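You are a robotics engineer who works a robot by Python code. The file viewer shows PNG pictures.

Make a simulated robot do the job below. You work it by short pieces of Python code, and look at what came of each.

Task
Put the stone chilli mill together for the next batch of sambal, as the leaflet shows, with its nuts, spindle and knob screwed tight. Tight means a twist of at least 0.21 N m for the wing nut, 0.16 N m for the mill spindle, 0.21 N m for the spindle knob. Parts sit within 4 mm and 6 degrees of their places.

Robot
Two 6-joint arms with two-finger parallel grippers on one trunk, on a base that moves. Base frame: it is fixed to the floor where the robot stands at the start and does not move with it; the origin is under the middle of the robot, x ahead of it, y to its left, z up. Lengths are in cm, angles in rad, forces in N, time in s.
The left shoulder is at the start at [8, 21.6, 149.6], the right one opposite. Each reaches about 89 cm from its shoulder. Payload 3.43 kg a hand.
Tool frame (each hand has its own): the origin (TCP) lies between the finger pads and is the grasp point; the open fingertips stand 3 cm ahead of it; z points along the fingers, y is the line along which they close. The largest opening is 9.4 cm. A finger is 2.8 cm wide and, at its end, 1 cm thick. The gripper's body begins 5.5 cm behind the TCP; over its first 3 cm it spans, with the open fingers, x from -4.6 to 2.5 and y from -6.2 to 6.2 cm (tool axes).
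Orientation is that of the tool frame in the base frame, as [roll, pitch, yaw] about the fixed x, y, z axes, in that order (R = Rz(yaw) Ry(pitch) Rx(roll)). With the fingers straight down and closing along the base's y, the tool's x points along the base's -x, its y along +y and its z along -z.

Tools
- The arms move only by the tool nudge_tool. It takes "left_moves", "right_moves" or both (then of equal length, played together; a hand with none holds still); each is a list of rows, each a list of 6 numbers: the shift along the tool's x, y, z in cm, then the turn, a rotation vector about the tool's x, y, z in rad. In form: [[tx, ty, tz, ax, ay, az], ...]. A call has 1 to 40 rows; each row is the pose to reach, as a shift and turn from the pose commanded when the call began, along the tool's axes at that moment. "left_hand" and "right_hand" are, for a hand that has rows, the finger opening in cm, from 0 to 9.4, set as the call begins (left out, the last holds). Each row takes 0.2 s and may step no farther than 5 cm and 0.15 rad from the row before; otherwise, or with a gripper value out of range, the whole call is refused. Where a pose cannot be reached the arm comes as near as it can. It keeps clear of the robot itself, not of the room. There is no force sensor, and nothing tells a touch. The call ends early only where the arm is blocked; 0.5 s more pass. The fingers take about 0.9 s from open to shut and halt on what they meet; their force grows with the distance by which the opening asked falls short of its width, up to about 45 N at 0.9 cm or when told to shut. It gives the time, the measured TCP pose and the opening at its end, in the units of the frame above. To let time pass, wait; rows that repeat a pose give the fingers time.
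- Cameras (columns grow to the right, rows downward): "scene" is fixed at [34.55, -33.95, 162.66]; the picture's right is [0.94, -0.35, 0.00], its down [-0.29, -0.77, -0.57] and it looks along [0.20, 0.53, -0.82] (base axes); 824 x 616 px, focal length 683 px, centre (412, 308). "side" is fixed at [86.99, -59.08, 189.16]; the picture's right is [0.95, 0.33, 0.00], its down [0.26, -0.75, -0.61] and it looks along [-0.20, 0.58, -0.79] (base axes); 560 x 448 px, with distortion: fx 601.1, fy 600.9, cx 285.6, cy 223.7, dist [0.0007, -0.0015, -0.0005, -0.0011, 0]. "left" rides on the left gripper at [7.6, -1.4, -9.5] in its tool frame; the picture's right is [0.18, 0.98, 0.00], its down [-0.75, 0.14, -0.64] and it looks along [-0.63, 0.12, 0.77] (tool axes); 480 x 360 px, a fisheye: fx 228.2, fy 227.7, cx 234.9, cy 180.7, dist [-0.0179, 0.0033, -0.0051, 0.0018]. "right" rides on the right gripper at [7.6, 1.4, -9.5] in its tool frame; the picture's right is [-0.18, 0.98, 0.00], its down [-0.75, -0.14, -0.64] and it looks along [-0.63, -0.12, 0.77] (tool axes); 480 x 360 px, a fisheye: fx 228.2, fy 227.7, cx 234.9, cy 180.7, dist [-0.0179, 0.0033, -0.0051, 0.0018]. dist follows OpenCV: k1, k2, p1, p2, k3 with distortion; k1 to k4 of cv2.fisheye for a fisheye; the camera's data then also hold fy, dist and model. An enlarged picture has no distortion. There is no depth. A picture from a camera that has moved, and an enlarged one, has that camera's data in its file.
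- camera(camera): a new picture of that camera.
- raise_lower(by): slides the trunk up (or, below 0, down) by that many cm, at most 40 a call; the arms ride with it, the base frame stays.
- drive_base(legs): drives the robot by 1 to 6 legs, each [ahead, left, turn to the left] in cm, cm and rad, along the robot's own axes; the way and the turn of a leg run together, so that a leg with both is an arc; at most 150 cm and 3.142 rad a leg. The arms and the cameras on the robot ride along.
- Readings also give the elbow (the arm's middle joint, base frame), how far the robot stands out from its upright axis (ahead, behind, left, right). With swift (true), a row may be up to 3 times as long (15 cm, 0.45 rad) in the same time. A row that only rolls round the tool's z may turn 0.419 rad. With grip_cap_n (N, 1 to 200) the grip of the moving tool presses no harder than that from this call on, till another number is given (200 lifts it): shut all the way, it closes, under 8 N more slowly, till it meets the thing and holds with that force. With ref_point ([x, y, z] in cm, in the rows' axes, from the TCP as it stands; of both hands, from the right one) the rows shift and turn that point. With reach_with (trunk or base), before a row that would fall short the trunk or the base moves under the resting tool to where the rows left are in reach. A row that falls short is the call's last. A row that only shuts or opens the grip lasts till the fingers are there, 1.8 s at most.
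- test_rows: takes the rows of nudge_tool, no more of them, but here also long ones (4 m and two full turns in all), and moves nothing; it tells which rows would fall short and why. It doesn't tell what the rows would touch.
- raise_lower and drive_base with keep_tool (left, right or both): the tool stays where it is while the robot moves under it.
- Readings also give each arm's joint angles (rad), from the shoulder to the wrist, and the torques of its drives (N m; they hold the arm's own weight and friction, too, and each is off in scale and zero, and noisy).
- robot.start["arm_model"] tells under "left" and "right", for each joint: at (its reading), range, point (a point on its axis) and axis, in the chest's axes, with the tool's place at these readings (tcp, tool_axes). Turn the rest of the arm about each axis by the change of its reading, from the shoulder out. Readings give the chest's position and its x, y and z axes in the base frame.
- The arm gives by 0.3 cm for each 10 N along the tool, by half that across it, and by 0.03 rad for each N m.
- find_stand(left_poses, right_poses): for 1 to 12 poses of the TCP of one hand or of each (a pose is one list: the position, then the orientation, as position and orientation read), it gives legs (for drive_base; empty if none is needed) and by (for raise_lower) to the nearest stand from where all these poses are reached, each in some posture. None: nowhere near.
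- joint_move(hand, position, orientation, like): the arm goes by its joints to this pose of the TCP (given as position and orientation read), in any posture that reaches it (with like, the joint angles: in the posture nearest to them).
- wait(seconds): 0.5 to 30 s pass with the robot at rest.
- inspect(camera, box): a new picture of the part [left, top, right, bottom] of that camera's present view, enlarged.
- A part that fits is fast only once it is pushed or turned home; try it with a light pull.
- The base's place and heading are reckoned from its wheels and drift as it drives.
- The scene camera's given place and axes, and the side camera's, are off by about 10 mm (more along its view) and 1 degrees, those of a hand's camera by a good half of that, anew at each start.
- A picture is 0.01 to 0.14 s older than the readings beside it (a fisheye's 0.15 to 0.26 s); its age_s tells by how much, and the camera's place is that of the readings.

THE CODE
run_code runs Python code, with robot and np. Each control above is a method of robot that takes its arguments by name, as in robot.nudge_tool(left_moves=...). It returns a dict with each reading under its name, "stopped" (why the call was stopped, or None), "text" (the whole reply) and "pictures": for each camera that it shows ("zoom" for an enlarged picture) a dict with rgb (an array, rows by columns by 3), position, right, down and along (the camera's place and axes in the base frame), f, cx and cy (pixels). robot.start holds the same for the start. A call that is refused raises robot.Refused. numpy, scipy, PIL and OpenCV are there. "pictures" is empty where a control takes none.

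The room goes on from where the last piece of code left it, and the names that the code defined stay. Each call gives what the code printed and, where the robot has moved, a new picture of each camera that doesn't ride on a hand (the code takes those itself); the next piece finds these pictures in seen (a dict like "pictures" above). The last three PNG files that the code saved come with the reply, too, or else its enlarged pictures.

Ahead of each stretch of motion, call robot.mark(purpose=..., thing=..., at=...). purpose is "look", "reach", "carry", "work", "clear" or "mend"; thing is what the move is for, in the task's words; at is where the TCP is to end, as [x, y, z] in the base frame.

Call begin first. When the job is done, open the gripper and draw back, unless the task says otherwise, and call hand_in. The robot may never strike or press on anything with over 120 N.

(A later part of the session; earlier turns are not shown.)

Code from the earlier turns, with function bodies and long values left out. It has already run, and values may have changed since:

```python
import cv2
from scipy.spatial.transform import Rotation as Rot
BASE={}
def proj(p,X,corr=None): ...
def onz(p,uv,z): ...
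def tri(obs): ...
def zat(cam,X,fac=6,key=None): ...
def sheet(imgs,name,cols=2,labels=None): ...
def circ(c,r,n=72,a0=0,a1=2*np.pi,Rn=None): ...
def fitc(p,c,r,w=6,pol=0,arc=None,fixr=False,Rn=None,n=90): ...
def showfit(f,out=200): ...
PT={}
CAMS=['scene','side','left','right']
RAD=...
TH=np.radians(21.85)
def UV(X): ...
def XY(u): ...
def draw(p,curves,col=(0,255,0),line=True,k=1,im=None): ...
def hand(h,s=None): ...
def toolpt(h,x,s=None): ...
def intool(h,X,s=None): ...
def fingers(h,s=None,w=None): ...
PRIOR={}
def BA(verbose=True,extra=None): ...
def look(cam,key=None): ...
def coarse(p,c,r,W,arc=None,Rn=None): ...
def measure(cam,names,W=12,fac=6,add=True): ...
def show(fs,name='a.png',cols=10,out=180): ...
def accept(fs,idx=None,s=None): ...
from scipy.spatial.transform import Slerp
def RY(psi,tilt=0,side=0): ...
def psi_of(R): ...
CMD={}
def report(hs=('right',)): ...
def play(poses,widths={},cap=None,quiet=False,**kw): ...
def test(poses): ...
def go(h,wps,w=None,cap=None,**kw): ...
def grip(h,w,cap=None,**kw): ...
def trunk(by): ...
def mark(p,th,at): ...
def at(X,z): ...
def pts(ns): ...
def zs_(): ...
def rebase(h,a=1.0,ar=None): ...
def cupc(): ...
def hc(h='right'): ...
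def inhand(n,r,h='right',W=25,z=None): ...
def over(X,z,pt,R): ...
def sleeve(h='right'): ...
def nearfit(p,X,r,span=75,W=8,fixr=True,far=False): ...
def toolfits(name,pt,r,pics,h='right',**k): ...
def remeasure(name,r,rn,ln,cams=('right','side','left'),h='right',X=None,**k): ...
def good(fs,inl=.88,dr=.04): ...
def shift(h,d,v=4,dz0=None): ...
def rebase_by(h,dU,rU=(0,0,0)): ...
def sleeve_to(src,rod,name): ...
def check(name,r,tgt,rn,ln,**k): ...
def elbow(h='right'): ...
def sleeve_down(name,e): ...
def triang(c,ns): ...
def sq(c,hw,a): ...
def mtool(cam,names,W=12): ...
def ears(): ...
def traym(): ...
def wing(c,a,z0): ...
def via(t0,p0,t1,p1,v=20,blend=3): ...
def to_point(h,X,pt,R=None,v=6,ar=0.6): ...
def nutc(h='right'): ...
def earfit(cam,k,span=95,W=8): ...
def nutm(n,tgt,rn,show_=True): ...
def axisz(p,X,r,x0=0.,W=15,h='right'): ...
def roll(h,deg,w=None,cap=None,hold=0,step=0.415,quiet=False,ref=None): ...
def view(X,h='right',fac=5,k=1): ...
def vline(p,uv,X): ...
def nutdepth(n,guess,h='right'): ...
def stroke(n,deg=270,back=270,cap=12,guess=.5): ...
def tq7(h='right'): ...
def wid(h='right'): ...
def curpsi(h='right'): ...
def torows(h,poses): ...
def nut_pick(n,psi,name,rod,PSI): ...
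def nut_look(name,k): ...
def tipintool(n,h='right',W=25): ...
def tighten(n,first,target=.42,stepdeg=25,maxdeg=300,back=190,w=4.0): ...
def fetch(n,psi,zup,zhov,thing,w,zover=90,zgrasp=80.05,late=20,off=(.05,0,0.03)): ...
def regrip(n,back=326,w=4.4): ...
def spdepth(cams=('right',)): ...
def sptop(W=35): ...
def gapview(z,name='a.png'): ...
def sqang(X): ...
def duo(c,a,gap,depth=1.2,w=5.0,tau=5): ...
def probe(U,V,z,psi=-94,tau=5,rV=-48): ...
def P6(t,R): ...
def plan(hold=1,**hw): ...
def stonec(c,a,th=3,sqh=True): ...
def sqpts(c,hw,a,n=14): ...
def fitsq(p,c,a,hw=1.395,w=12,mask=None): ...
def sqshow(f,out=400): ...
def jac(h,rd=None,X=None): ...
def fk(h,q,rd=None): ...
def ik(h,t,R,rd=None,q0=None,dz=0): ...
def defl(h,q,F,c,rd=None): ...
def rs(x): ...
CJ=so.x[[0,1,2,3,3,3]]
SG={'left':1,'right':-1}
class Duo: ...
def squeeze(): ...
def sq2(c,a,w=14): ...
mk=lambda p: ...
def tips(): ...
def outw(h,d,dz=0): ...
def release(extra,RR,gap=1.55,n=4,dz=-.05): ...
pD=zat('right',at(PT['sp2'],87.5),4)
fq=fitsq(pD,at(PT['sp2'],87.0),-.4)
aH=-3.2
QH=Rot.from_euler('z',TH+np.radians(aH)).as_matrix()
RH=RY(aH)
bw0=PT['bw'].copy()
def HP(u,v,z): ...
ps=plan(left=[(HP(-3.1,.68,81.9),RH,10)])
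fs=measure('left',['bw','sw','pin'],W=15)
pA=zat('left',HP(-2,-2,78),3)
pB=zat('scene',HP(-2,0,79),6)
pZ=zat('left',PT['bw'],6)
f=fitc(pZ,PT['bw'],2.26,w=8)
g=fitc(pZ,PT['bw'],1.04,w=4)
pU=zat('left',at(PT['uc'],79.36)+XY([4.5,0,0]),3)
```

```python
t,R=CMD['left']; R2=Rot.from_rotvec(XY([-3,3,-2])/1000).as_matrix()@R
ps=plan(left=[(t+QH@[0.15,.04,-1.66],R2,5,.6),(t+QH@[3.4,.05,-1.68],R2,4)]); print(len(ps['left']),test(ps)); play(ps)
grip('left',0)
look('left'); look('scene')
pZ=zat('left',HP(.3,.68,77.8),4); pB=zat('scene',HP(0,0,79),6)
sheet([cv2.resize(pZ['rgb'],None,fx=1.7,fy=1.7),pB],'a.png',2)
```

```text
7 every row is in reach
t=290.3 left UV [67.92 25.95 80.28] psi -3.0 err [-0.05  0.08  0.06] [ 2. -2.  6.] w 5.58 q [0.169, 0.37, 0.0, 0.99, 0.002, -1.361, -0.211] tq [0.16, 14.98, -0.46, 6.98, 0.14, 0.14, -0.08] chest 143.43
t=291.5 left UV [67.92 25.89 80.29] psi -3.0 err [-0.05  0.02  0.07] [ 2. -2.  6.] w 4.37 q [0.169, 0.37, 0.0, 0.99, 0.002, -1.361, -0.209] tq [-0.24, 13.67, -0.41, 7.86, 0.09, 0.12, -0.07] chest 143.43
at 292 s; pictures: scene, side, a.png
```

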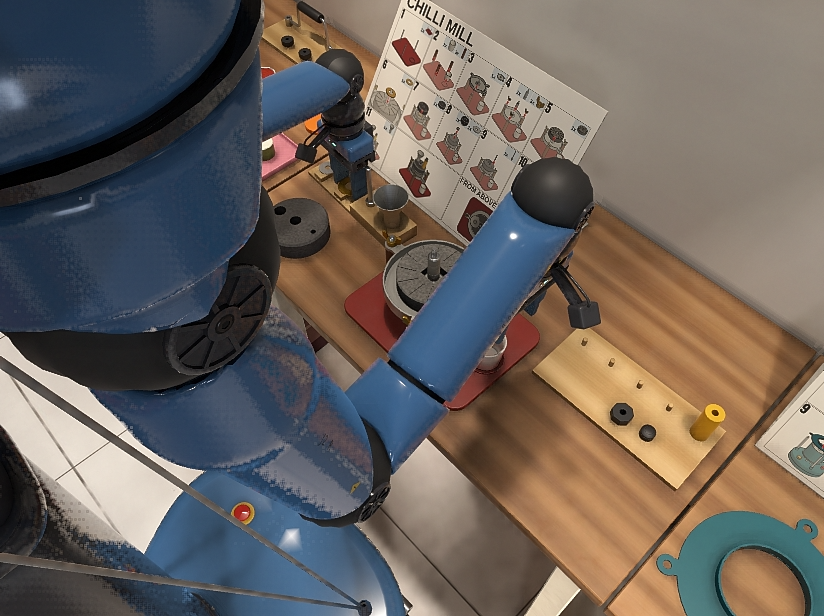

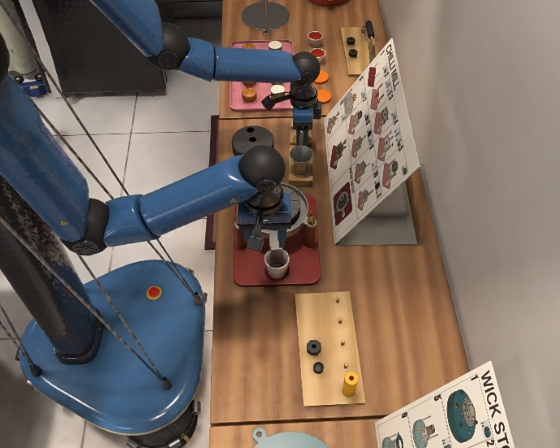

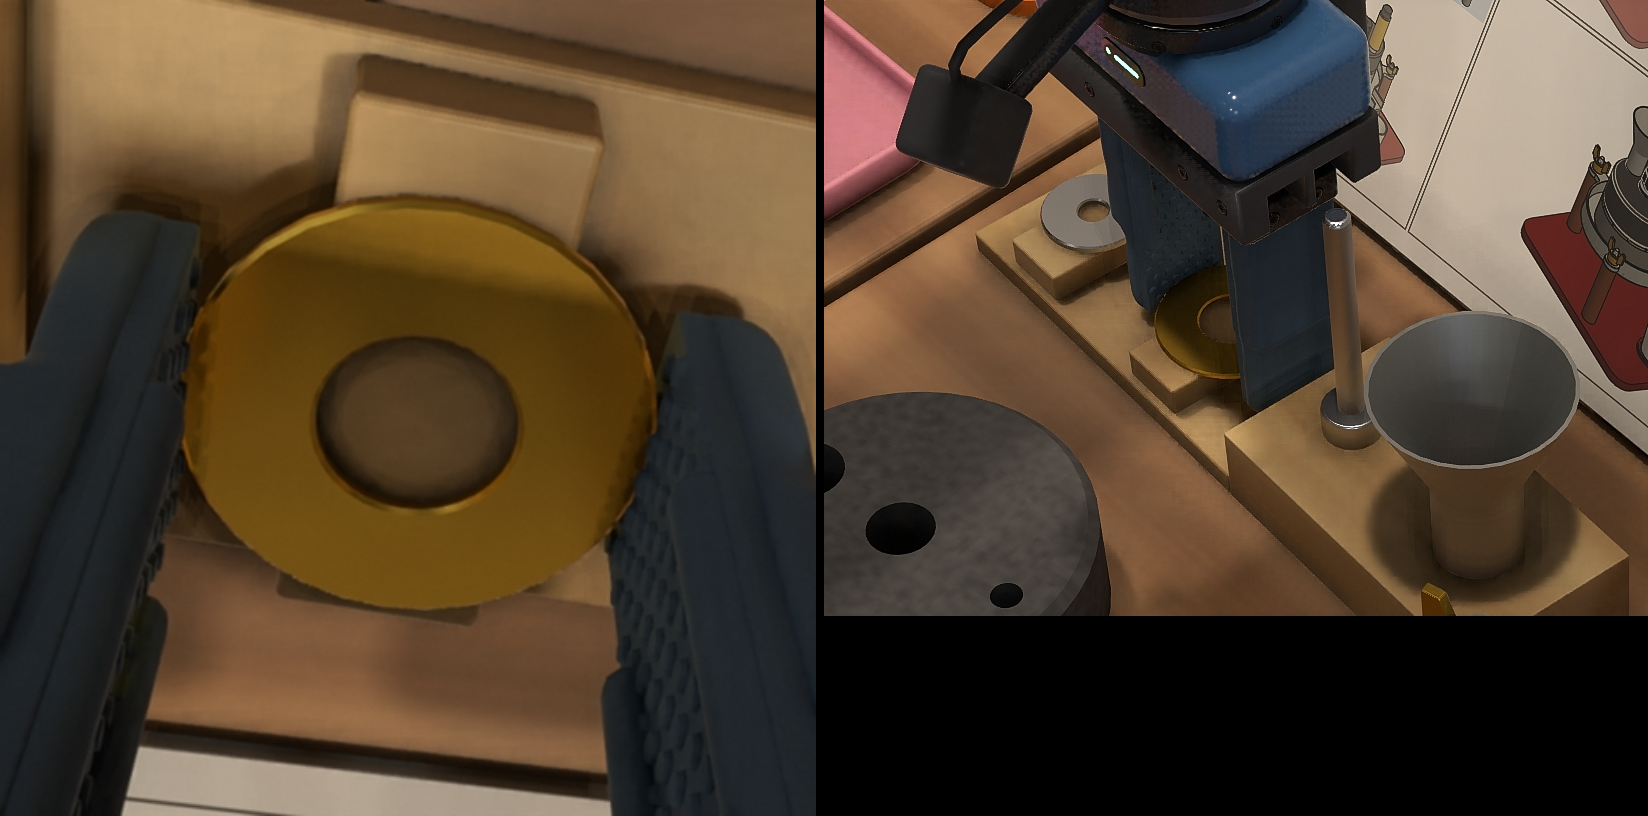

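```python
Xw=toolpt('left',[0,0,2.49]); f=fitc(pZ,coarse(pZ,at(Xw,77.8),2.27,20),2.27,w=5); g=fitc(pZ,f['c'],1.02,w=4)
print(intool('left',f['c']),f['r'],f['inl'],intool('left',g['c']),g['r'],g['inl'])
PT['@Lbw']=intool('left',(f['c']+g['c'])/2); RAD['@Lbw']=1.02; PRIOR['@Lbw']=(PT['@Lbw'].copy(),.06)
ta,Ra=hand('left'); print('washer normal in tool',Ra.T@[0,0,1])
Rp=RY(-81); t,R=CMD['left']
SPX=at(PT['sp2'],0)+XY([.02,0,0])
mark('carry','brass washer',over(SPX,87.4,PT['@Lbw'],Rp))
w1=to_point('left',at(SPX,93.7),PT['@Lbw'],Rp,18,ar=.3); w2=to_point('left',at(SPX,91.45),PT['@Lbw'],Rp,5,ar=.3)
up=at(t+XY([-.3,.4,0]),93.5)
ps=plan(left=[(up,R,16,3),(w1[0]+[0,0,.2],w1[1],18,.6),w2]); print(len(ps['left']),test(ps))
for l in ps['left']: print(UV(l[0]).round(1),round(psi_of(l[1])),end=' | ')
play(ps)
for c_ in CAMS: look(c_)
pp={c_:zat(c_,toolpt('left',PT['@Lbw']),6 if c_!='left' else 4) for c_ in CAMS}
sheet([draw(pp[c_],[circ(toolpt('left',PT['@Lbw']),2.27),circ(PT['sp2'],.3)],k=1.5 if c_!='scene' else 1) for c_ in CAMS],'a.png',2)
```

```text
[-0.007  0.014  2.474] 2.311826575490081 0.6777777777777778 [-0.02   0.013  2.474] 0.9801579169632123 0.9555555555555556
washer normal in tool [ 0.002 -0.002 -1.   ]
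19 every row is in reach
[67.9 25.9 81.1] -3 | [67.9 26.  83.7] -3 | [67.8 26.1 86.9] -3 | [67.7 26.2 90.1] -3 | [67.4 25.2 93.1] -3 | [66.9 23.4 93.8] -11 | [66.2 20.5 94.1] -19 | [65.5 17.6 94.3] -26 | [64.7 14.7 94.6] -34 | [64.  11.8 94.9] -42 | [63.2  8.8 95.2] -50 | [62.5  5.9 95.5] -57 | [61.8  3.  95.7] -65 | [61.   0.1 96. ] -73 | [60.4 -2.4 96.3] -80 | [60.2 -3.  95.6] -81 | [60.2 -3.  94.6] -81 | [60.2 -3.  93.9] -81 | [60.2 -3.  93.9] -81 | t=295.8 left UV [60.31 -3.12 93.69] psi -81.0 err [ 0.08 -0.11 -0.18] [ 3. -4.  1.] w 4.37 q [-0.504, 0.25, 0.0, 1.592, -0.005, -1.841, -0.902] tq [0.64, 12.28, -0.46, 8.39, 0.11, 0.05, -0.11] chest 143.43
at 296 s; pictures: scene, side, a.png
```

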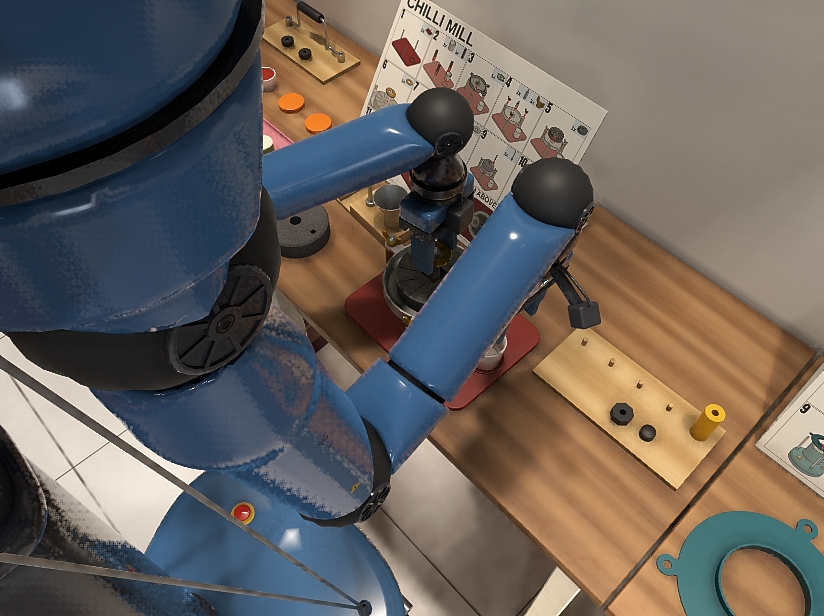

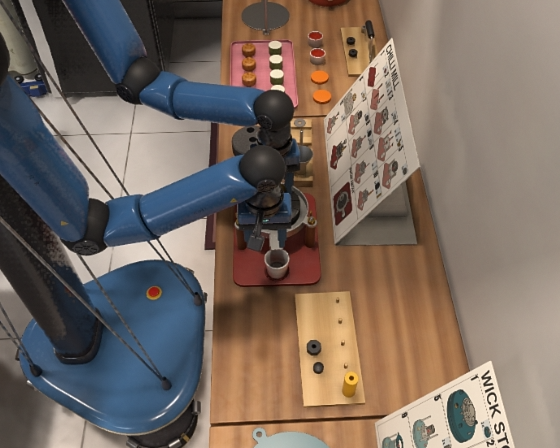

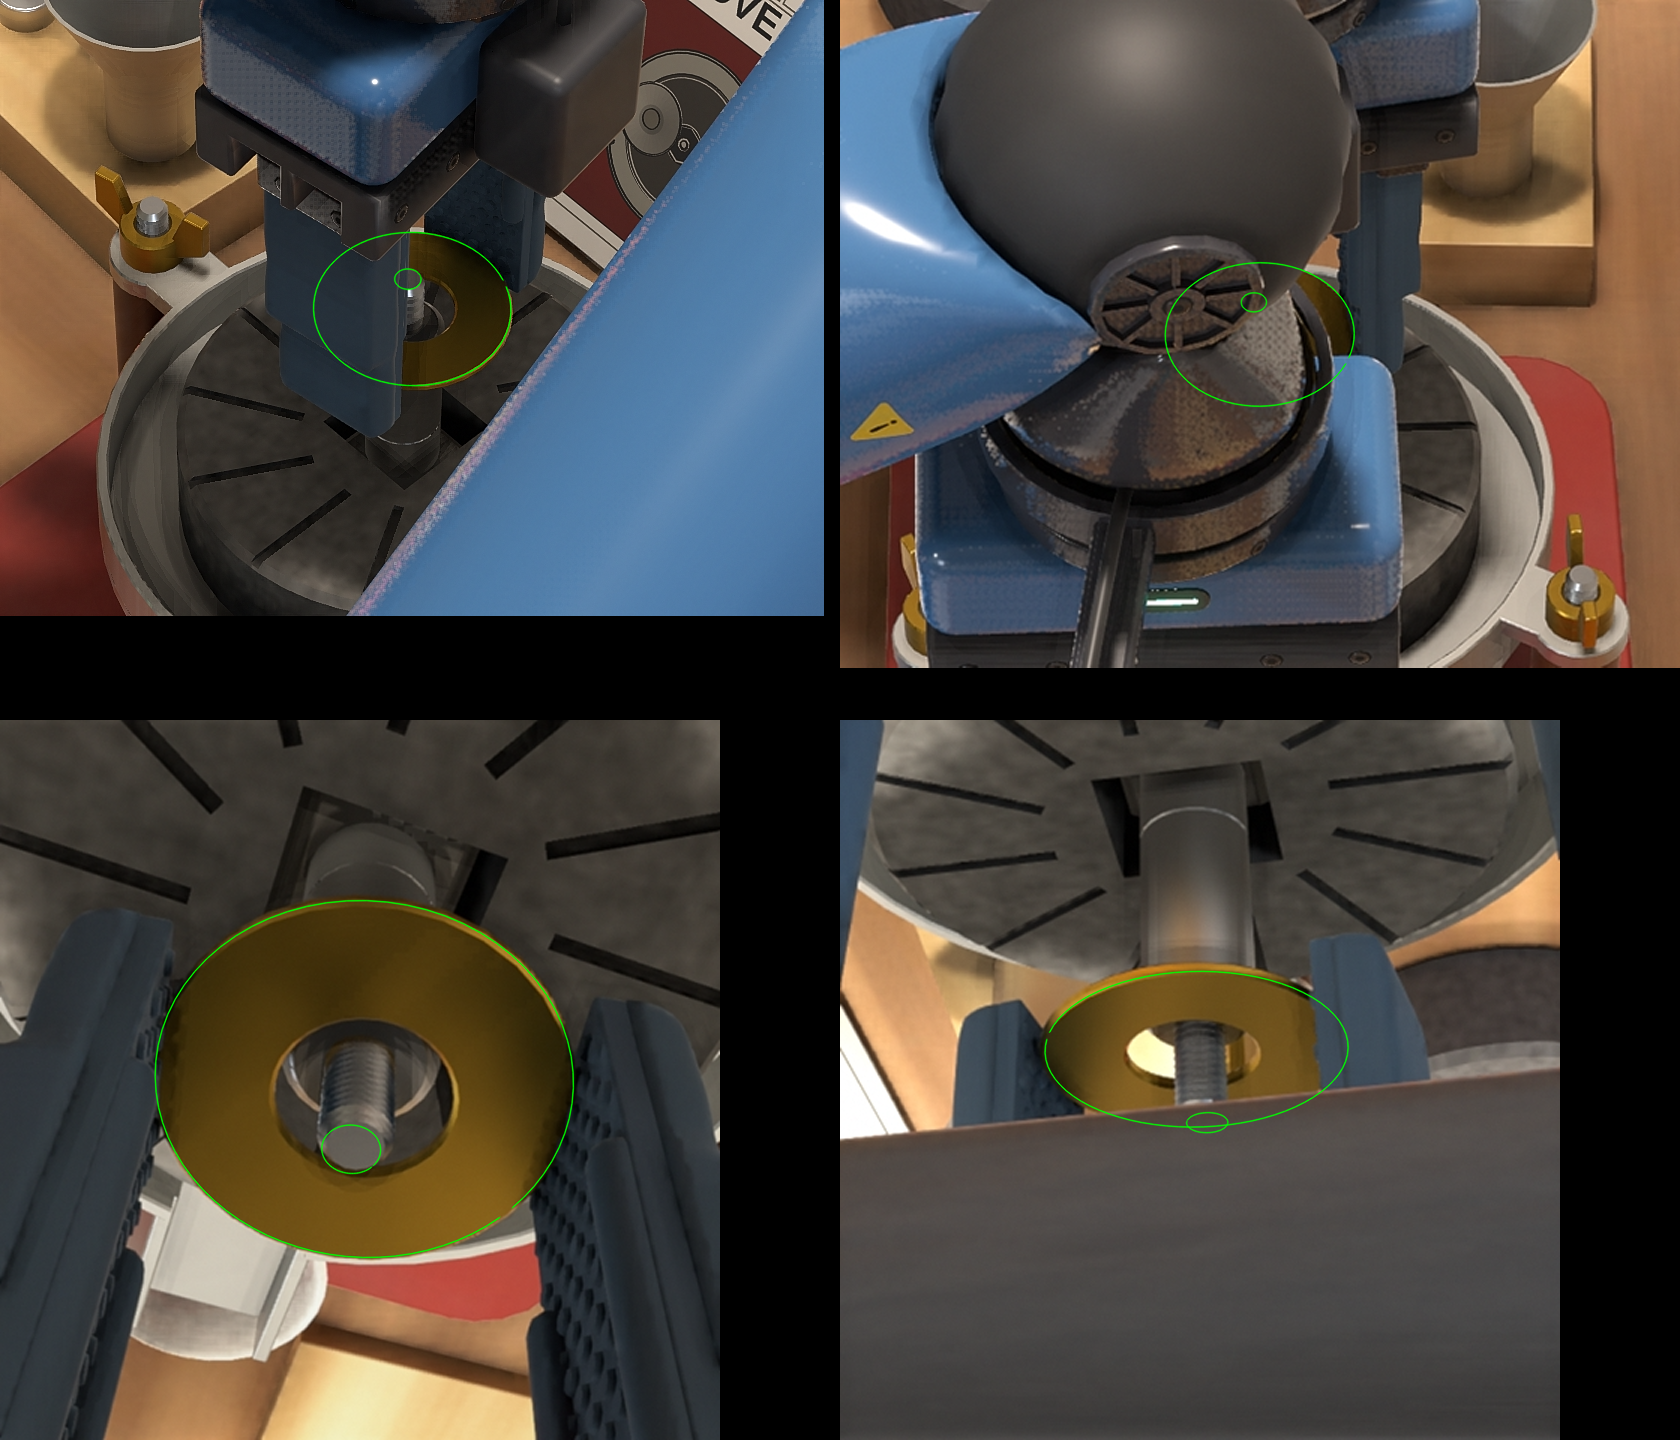

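```python
fs=measure('left',['sp2','rodL','cup2'],W=15)+measure('right',['cup2','rodF','rodN'],W=15)
f2=toolfits('@Lbw',None,2.28,[pp['left'],pp['right'],pp['scene']],'left',span=50,far=True,W=4)
f2=[fitc(pp[c_],toolpt('left',PT['@Lbw']),1.02,w=5) for c_ in('left','right')]
for f in f2: f['n']='@Lbw'; f['d']=f['uv']-proj(f['p'],toolpt('left',PT['@Lbw']))[0]
show(fs+f2,'a.png',out=230)
```

```text
at 296 s; pictures: a.png
```

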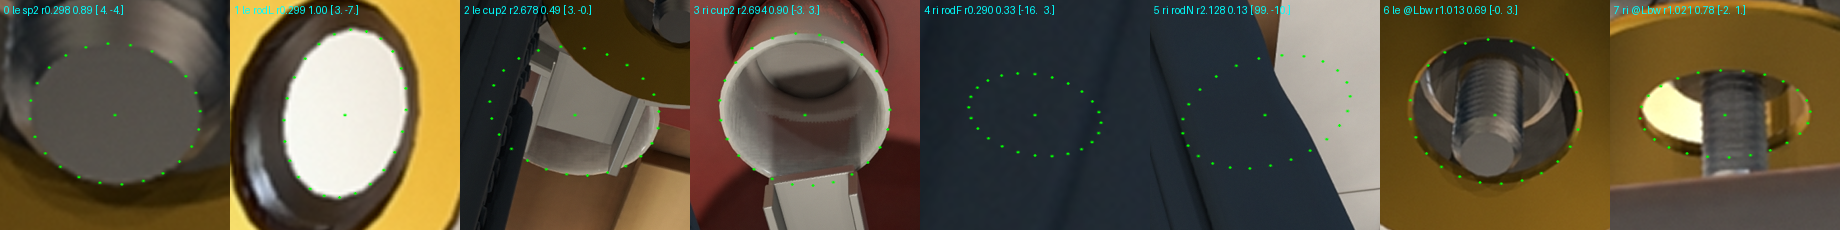

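```python
accept(fs,[0,1,3],s=.6); accept(f2,[0,1],s=1.5); BA(False); hc('left')
X=toolpt('left',PT['@Lbw']); print(UV(X),UV(PT['sp2']),PT['@Lbw'])
e=at(PT['sp2'],0)+XY([.015,0,0])-at(X,0); print('corr',UV(e))
t,R=CMD['left']; dz=87.47-X[2]
ps=plan(left=[(t+e+[0,0,-.2],R,2,.1),(t+e+[0,0,-1.0],R,3,.3),(t+e+[0,0,dz],R,5)]); print(len(ps['left'])); play(ps)
for c_ in CAMS: look(c_)
pp={c_:zat(c_,toolpt('left',PT['@Lbw']),6 if c_!='left' else 4) for c_ in ('left','right')}
sheet([draw(pp[c_],[circ(toolpt('left',PT['@Lbw']),2.27),circ(PT['sp2'],.3)],k=1.5) for c_ in pp],'a.png',2)
```

```text
hand-cmd left [ 0.049 -0.15  -0.181] [ 4.9 -3.4 -0.4]
[60.304 -3.185 91.251] [60.194 -3.042 92.33 ] [-0.04   0.013  2.438]
corr [-0.095  0.143  0.   ]
7
t=297.2 left UV [60.33 -2.91 90.03] psi -81.0 err [ 0.2  -0.05 -0.06] [ 5. -2.  1.] w 4.37 q [-0.501, 0.237, 0.0, 1.491, -0.003, -1.731, -0.904] tq [0.64, 12.58, -0.58, 7.33, -0.04, 0.2, -0.08] chest 143.43
at 297 s; pictures: scene, side, a.png
```

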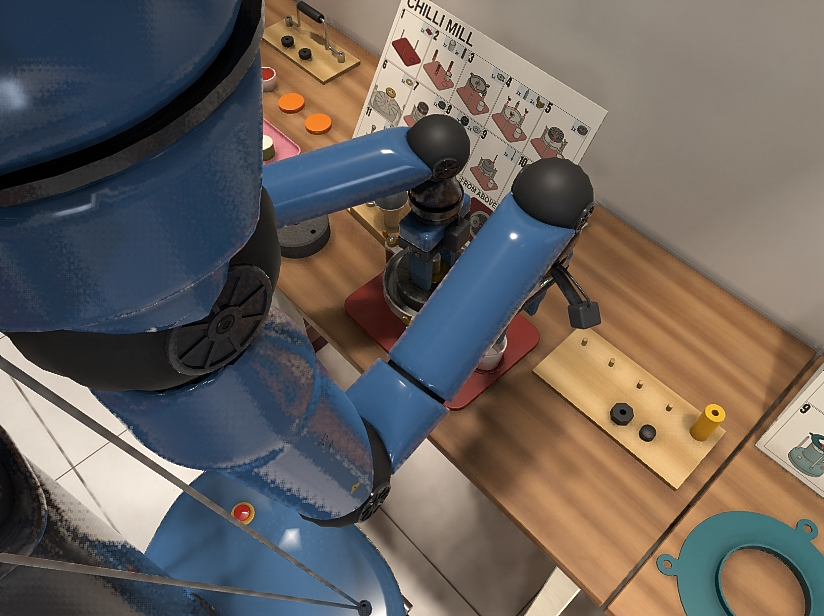

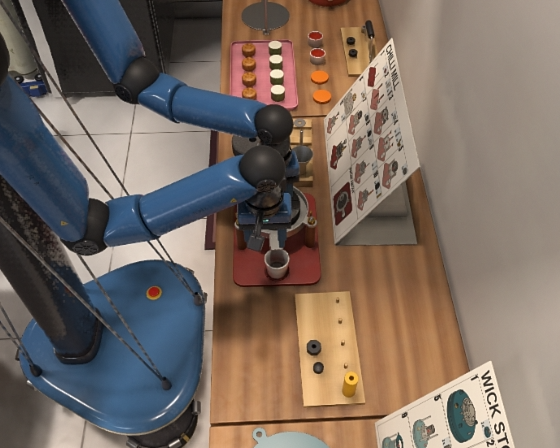

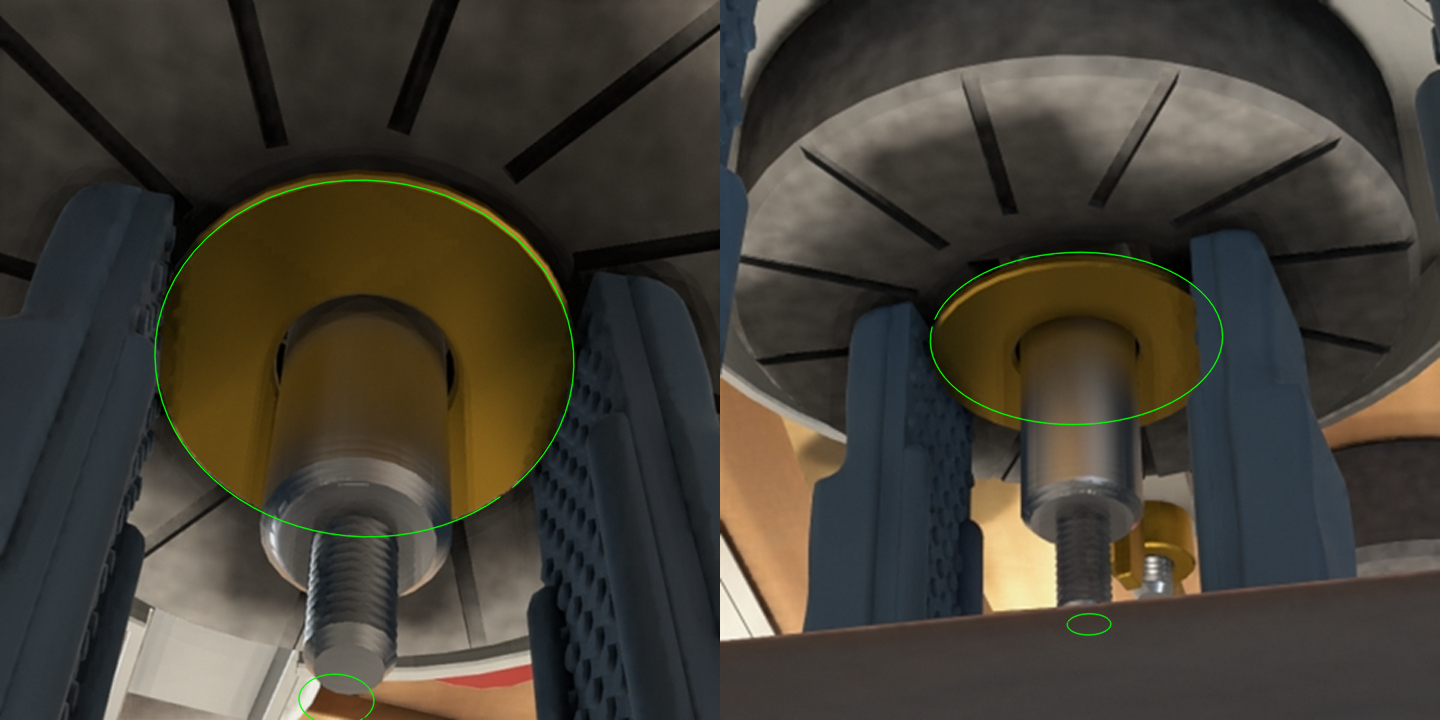

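```python
fs=measure('left',['sp2','rodL'],W=30); accept(fs,good(fs,.8),s=.6); BA(False); hc('left'); print([(f['n'],f['inl'],f['d']) for f in fs],UV(toolpt('left',PT['@Lbw'])),toolpt('left',[0,0,3])[2])
cU=PT['uc'].copy(); d_=UV(PT['feed']-PT['small']); aU=np.degrees(np.arctan2(-d_[0],d_[1])); print('aU',aU,UV(PT['feed']-cU),UV(PT['small']-cU))
mark('clear','brass washer',CMD['left'][0]+[0,0,7])
grip('left',5.0)
hv=duo(at(cU,79.36+9.3),aU,.9,depth=1.4)
t,R=CMD['left']; tr,Rr0=CMD['right']
wl=[(at(t,96.6),R,14,1.2),(at(t+(hv['left'][0]-t)*.3,96.8),RY(-81,2),20,3),(hv['left'][0],hv['left'][1],20)]
pl=plan(left=wl)['left']
wr=[(XY([58.5,0,97.0]),RY(95,5),18,4),(hv['right'][0],hv['right'][1],16)]
pr=plan(right=wr)['right']; pr=[CMD['right']]*3+pr
n=max(len(pl),len(pr)); pl+=[pl[-1]]*(n-len(pl)); pr+=[pr[-1]]*(n-len(pr)); ps={'left':pl,'right':pr}
print(n,test(ps))
for l,r in zip(pl,pr): print(UV(l[0]).round(1),UV(r[0]).round(1),np.linalg.norm((l[0]-r[0])[:2]).round(1))
```

```text
hand-cmd left [ 0.052 -0.097  0.235] [ 6.1 -1.3  0.2]
[('sp2', np.float64(0.9), array([ 12.557, -31.963])), ('rodL', np.float64(1.0), array([-1.921,  8.539]))] [60.2   -2.968 87.92 ] 87.32370172288647
aU 9.007028963690678 [-0.563  3.561 -0.001] [ 0.628 -3.953  0.001]
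t=298.0 left UV [60.36 -2.89 90.02] psi -81.0 err [ 0.23 -0.03 -0.07] [3. 1. 1.] w 4.98 q [-0.499, 0.239, 0.0, 1.491, -0.002, -1.731, -0.904] tq [-0.11, 10.54, 0.33, 6.73, 0.14, -0.01, -0.1] chest 143.43
18 every row is in reach
[60.1 -2.9 90.9] [ 58. -19.  97.] 16.3
[60.1 -2.9 93.2] [ 58. -19.  97.] 16.3
[60.1 -2.8 95.8] [ 58. -19.  97.] 16.3
[59.6  0.2 96.7] [ 58.  -18.2  97. ] 18.5
[58.9  3.9 96.7] [ 58.1 -15.9  97. ] 19.9
[58.3  7.6 96.6] [ 58.2 -12.6  97. ] 20.2
[57.6 11.3 95.8] [58.3 -9.2 97. ] 20.5
[57.  14.8 94.8] [58.3 -5.9 97. ] 20.8
[56.4 18.4 93.8] [58.4 -2.5 97. ] 21.1
[55.7 22.  92.9] [58.3  0.6 96.5] 21.5
[55.1 25.6 91.9] [58.1  3.5 95.6] 22.2
[54.5 29.  90.9] [57.7  6.3 94.5] 23.0
[54.1 31.3 90.3] [57.4  9.  93.4] 22.5
[54.  32.  90.1] [57.  11.8 92.3] 20.5
[54.  32.  90.1] [56.7 14.5 91.2] 17.8
[54.  32.  90.1] [56.4 16.6 90.4] 15.6
[54.  32.  90.1] [56.3 17.4 90.1] 14.9
[54.  32.  90.1] [56.3 17.4 90.1] 14.9
at 298 s; pictures: scene, side, 1122_zoom.png, 1123_zoom.png
```

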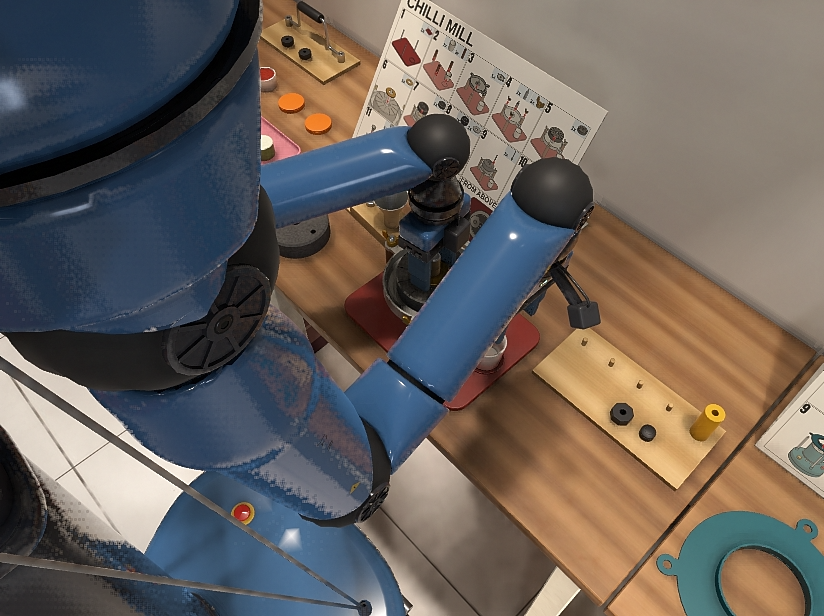

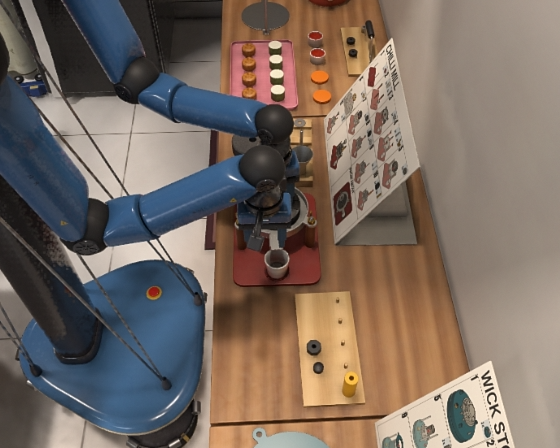

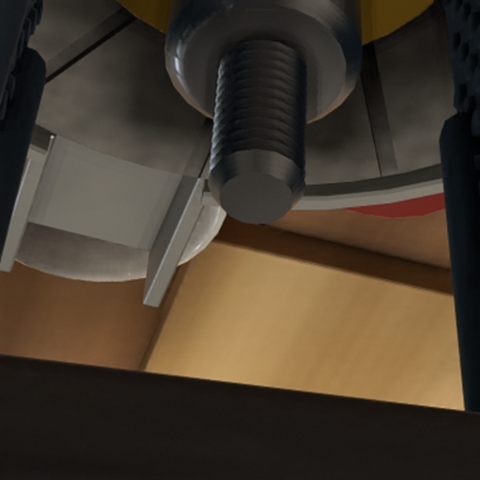

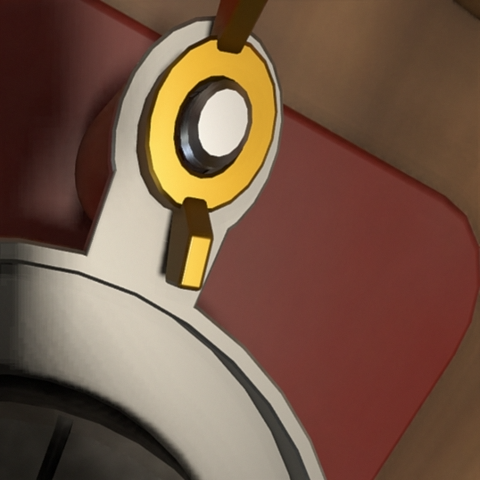

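```python
for c_ in CAMS: look(c_)
fs=measure('left',['sp2','rodL'],W=35)+measure('right',['cup2'],W=15); accept(fs,good(fs,.8),s=.6); BA(False); hc('left'); hc('right')
Xw=at(PT['sp2'],87.2)
pp={c_:zat(c_,Xw,6 if c_!='left' else 4) for c_ in ('left','right','scene')}
sheet([draw(pp[c_],[circ(Xw,2.27),circ(at(Xw,86.95),5.3),circ(PT['sp2'],.3)],k=1.5 if c_!='scene' else 1) for c_ in pp],'a.png',2)
print(toolpt('left',[0,0,3])[2])
```

```text
hand-cmd left [ 0.105 -0.088 -0.14 ] [3.5 0.8 0.6]
hand-cmd right [-0.131  0.065 -0.107] [-0.2 -2.   0.3]
86.94867559752096
at 298 s; pictures: a.png
```

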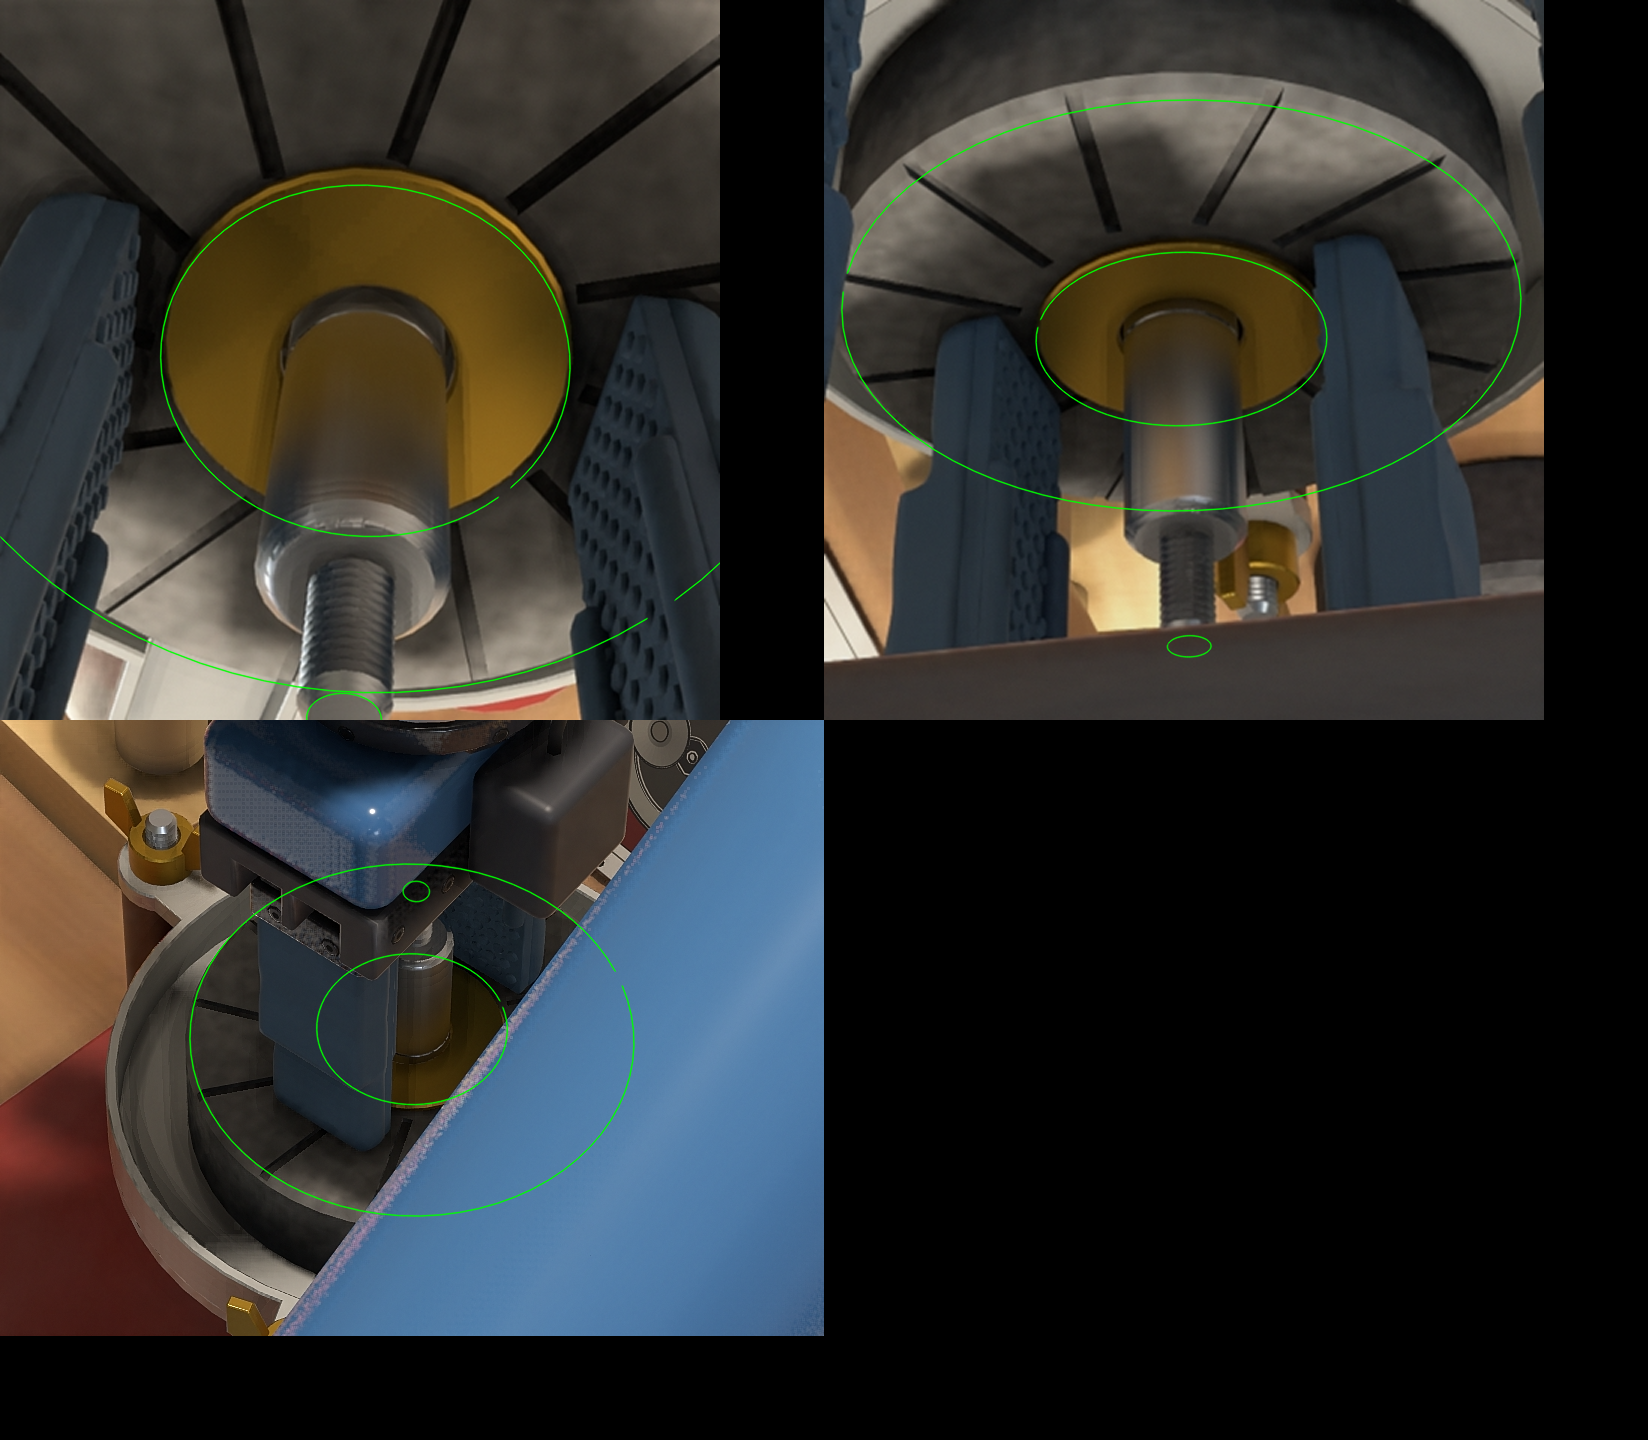

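```python
mark('reach','upper stone',duo(cU,aU,0,depth=1.4)['left'][0])
play(ps)
trunk(-4.6)
for c_ in CAMS: look(c_)
fs=measure('left',['uc','feed','small'],W=18)+measure('right',['uc','feed','small'],W=18)
show(fs,'b.png',out=230)
sheet([draw(BASE[h],stonec(cU,aU,3.5,False)+fingers(h),k=1.6) for h in SG],'a.png',2)
```

```text
t=301.9 left UV [54.12 31.98 90.23] psi -80.8 err [ 0.15 -0.07  0.13] [ 2. -2.  3.] w 4.98 q [0.454, -0.003, 0.0, 1.798, 0.086, -1.813, -1.834] tq [-0.11, 8.33, -0.31, 8.02, 0.23, 0.04, -0.1] chest 143.43
t=301.9 right UV [56.16 17.39 90.06] psi 98.8 err [-0.14  0.02 -0.04] [-7. -2. -4.] w 5.03 q [-0.864, 0.539, 0.0, 1.028, 0.061, -1.513, -0.871] tq [0.53, 17.18, -0.25, 7.72, 0.07, -0.09, 0.08] chest 143.43
t=303.1 left UV [53.92 32.08 85.63] psi -80.8 err [-0.05  0.03  0.13] [ 2. -2.  3.] w 4.98 q [0.456, -0.005, 0.0, 1.794, 0.086, -1.808, -1.836] tq [-0.89, 8.81, -0.46, 7.75, 0.18, 0.1, -0.09] chest 139.04
t=303.1 right UV [56.14 17.28 85.58] psi 98.9 err [-0.16 -0.09  0.08] [-4. -1. -2.] w 5.03 q [-0.864, 0.539, 0.0, 1.019, 0.061, -1.506, -0.873] tq [0.1, 18.65, -0.37, 6.88, -0.04, 0.01, 0.08] chest 139.04
at 303 s; pictures: scene, side, b.png, a.png
```

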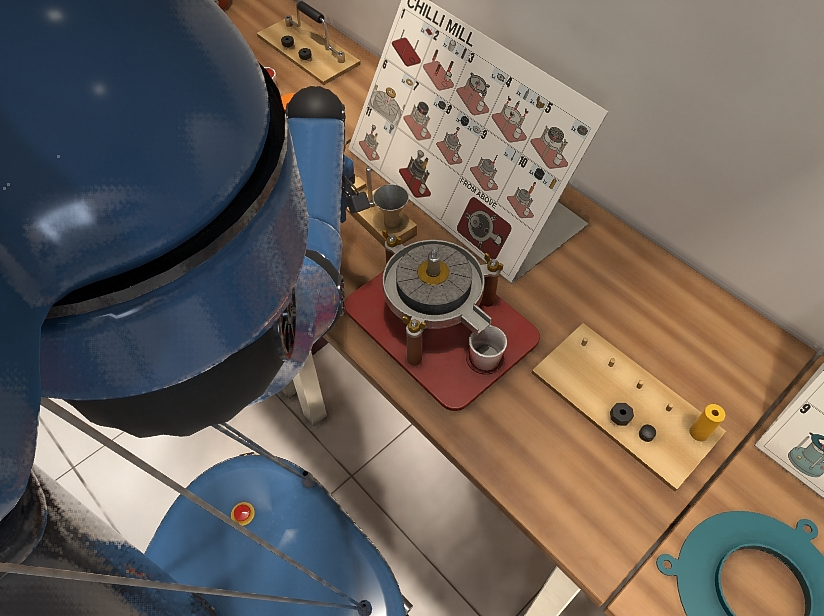

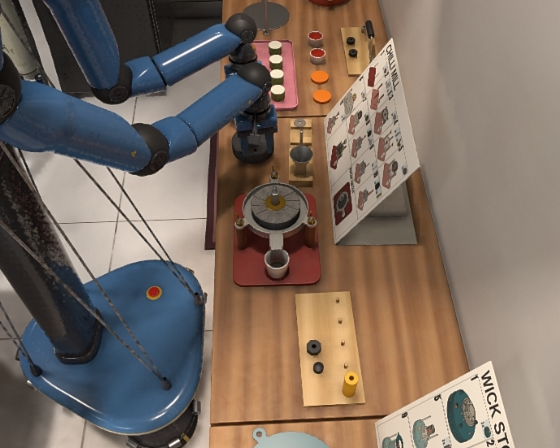

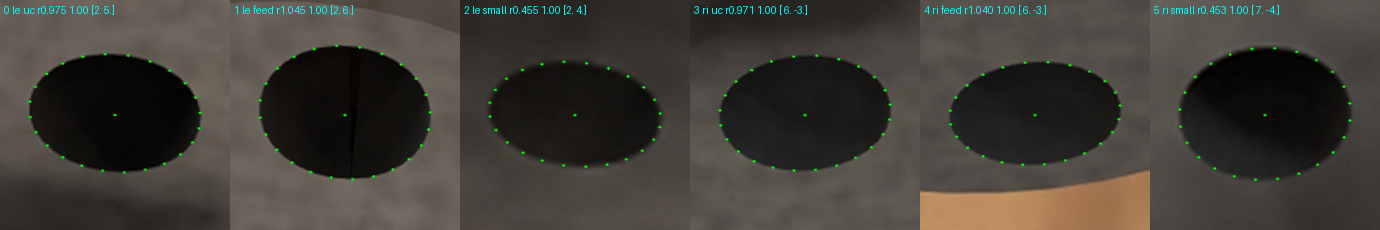

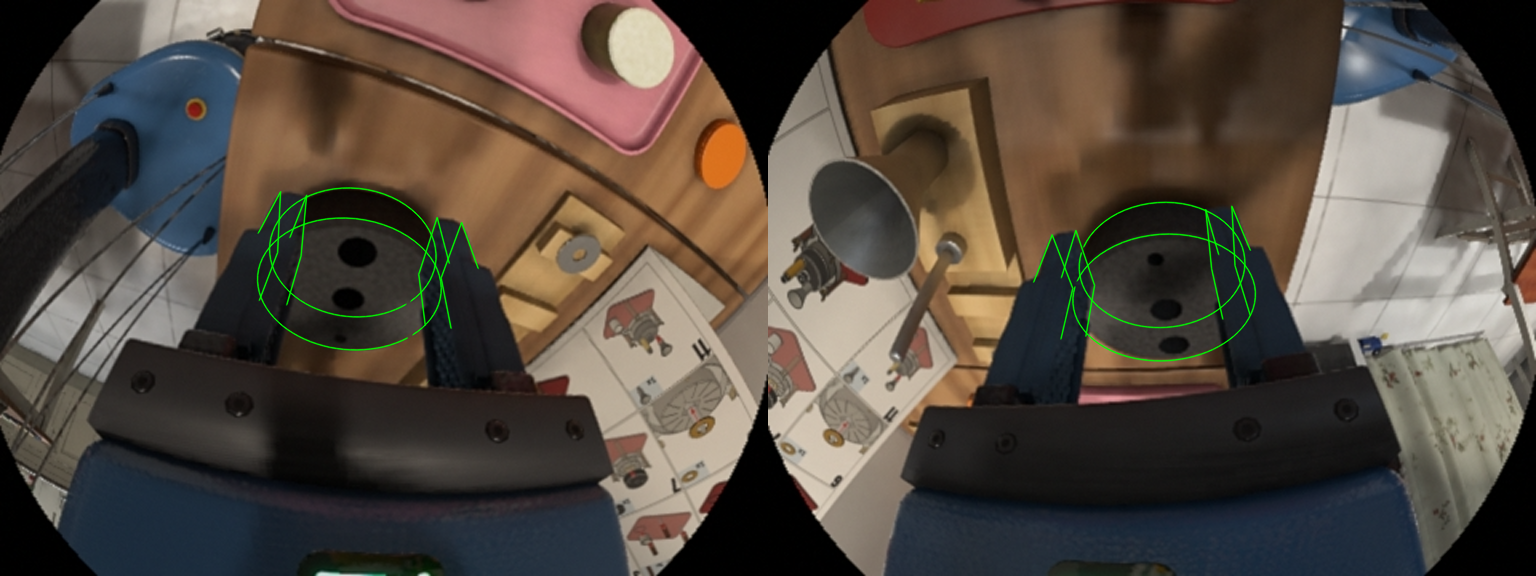

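```python
accept(fs,s=.5); f3=measure('right',['fun','pin'],W=15)+measure('left',['sw'],W=15); accept(f3,good(f3,.68),s=1.5); BA(False); hc('left'); hc('right')
cU=PT['uc'].copy(); rebase('left',.8); rebase('right',.8)
d1=duo(cU,aU,.55,depth=1.4); d0=duo(cU,aU,-.03,depth=1.4); d3={}
FU=26
for h in SG:
    t,R=d0[h]; v=XY(Rot.from_euler('z',aU,degrees=True).apply([0,SG[h],0])); dt,dr,_=defl(h,ik(h,t,R),v*FU,CJ); d3[h]=(t-dt,Rot.from_rotvec(-dr).as_matrix()@R); print(h,UV(dt),UV(dr)*1000)
pa=plan(hold=0,**{h:[(d1[h][0],d1[h][1],8)] for h in SG})
for h in SG:
    sl=Slerp([0,1],Rot.from_matrix([d0[h][1],d3[h][1]]))
    pa[h]+=[(d1[h][0]*.5+d0[h][0]*.5,d0[h][1]),d0[h]]+[(d0[h][0]+(d3[h][0]-d0[h][0])*u,sl(u).as_matrix()) for u in(.3,.6,.85,1,1)]
print(len(pa['left']),test(pa)); play(pa); print(squeeze())
for h in SG: look(h)
fs=measure('left',['uc','feed','small'],W=25)+measure('right',['uc','feed','small'],W=25)
show(fs,'b.png',out=230)
sheet([draw(BASE[h],stonec(cU,aU,3.5,False)+fingers(h),k=1.6) for h in SG],'a.png',2)
print(tips())
```

```text
hand-cmd left [-0.019 -0.03   0.121] [ 1.4 -2.5  1.4]
hand-cmd right [-0.06  -0.02  -0.002] [-4.8 -2.1 -3.9]
left [-0.078  0.817  0.034] [31.914  2.511  7.416]
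right [ 0.112 -1.051 -0.372] [-36.525   1.518   0.53 ]
11 every row is in reach
t=305.3 left UV [54.11 31.01 80.91] psi -81.1 err [-0.09  0.7   0.15] [37.  5.  6.] w 5.02 q [0.426, -0.012, 0.0, 1.653, 0.079, -1.663, -1.824] tq [-9.43, 4.6, -0.02, 6.25, 6.32, -1.2, 0.05] chest 139.06
t=305.3 right UV [56.06 18.23 80.64] psi 98.8 err [ 0.02 -1.1  -0.53] [-39.   1.  -3.] w 5.06 q [-0.874, 0.611, 0.0, 0.745, 0.066, -1.302, -0.878] tq [-10.63, 28.71, 0.05, 13.91, 4.64, 3.4, 0.41] chest 139.06
[27.1, 24.8]
{'left': array([54.35, 29.48, 78.06]), 'right': array([55.76, 19.87, 77.77])}
at 305 s; pictures: scene, side, b.png, a.png
```

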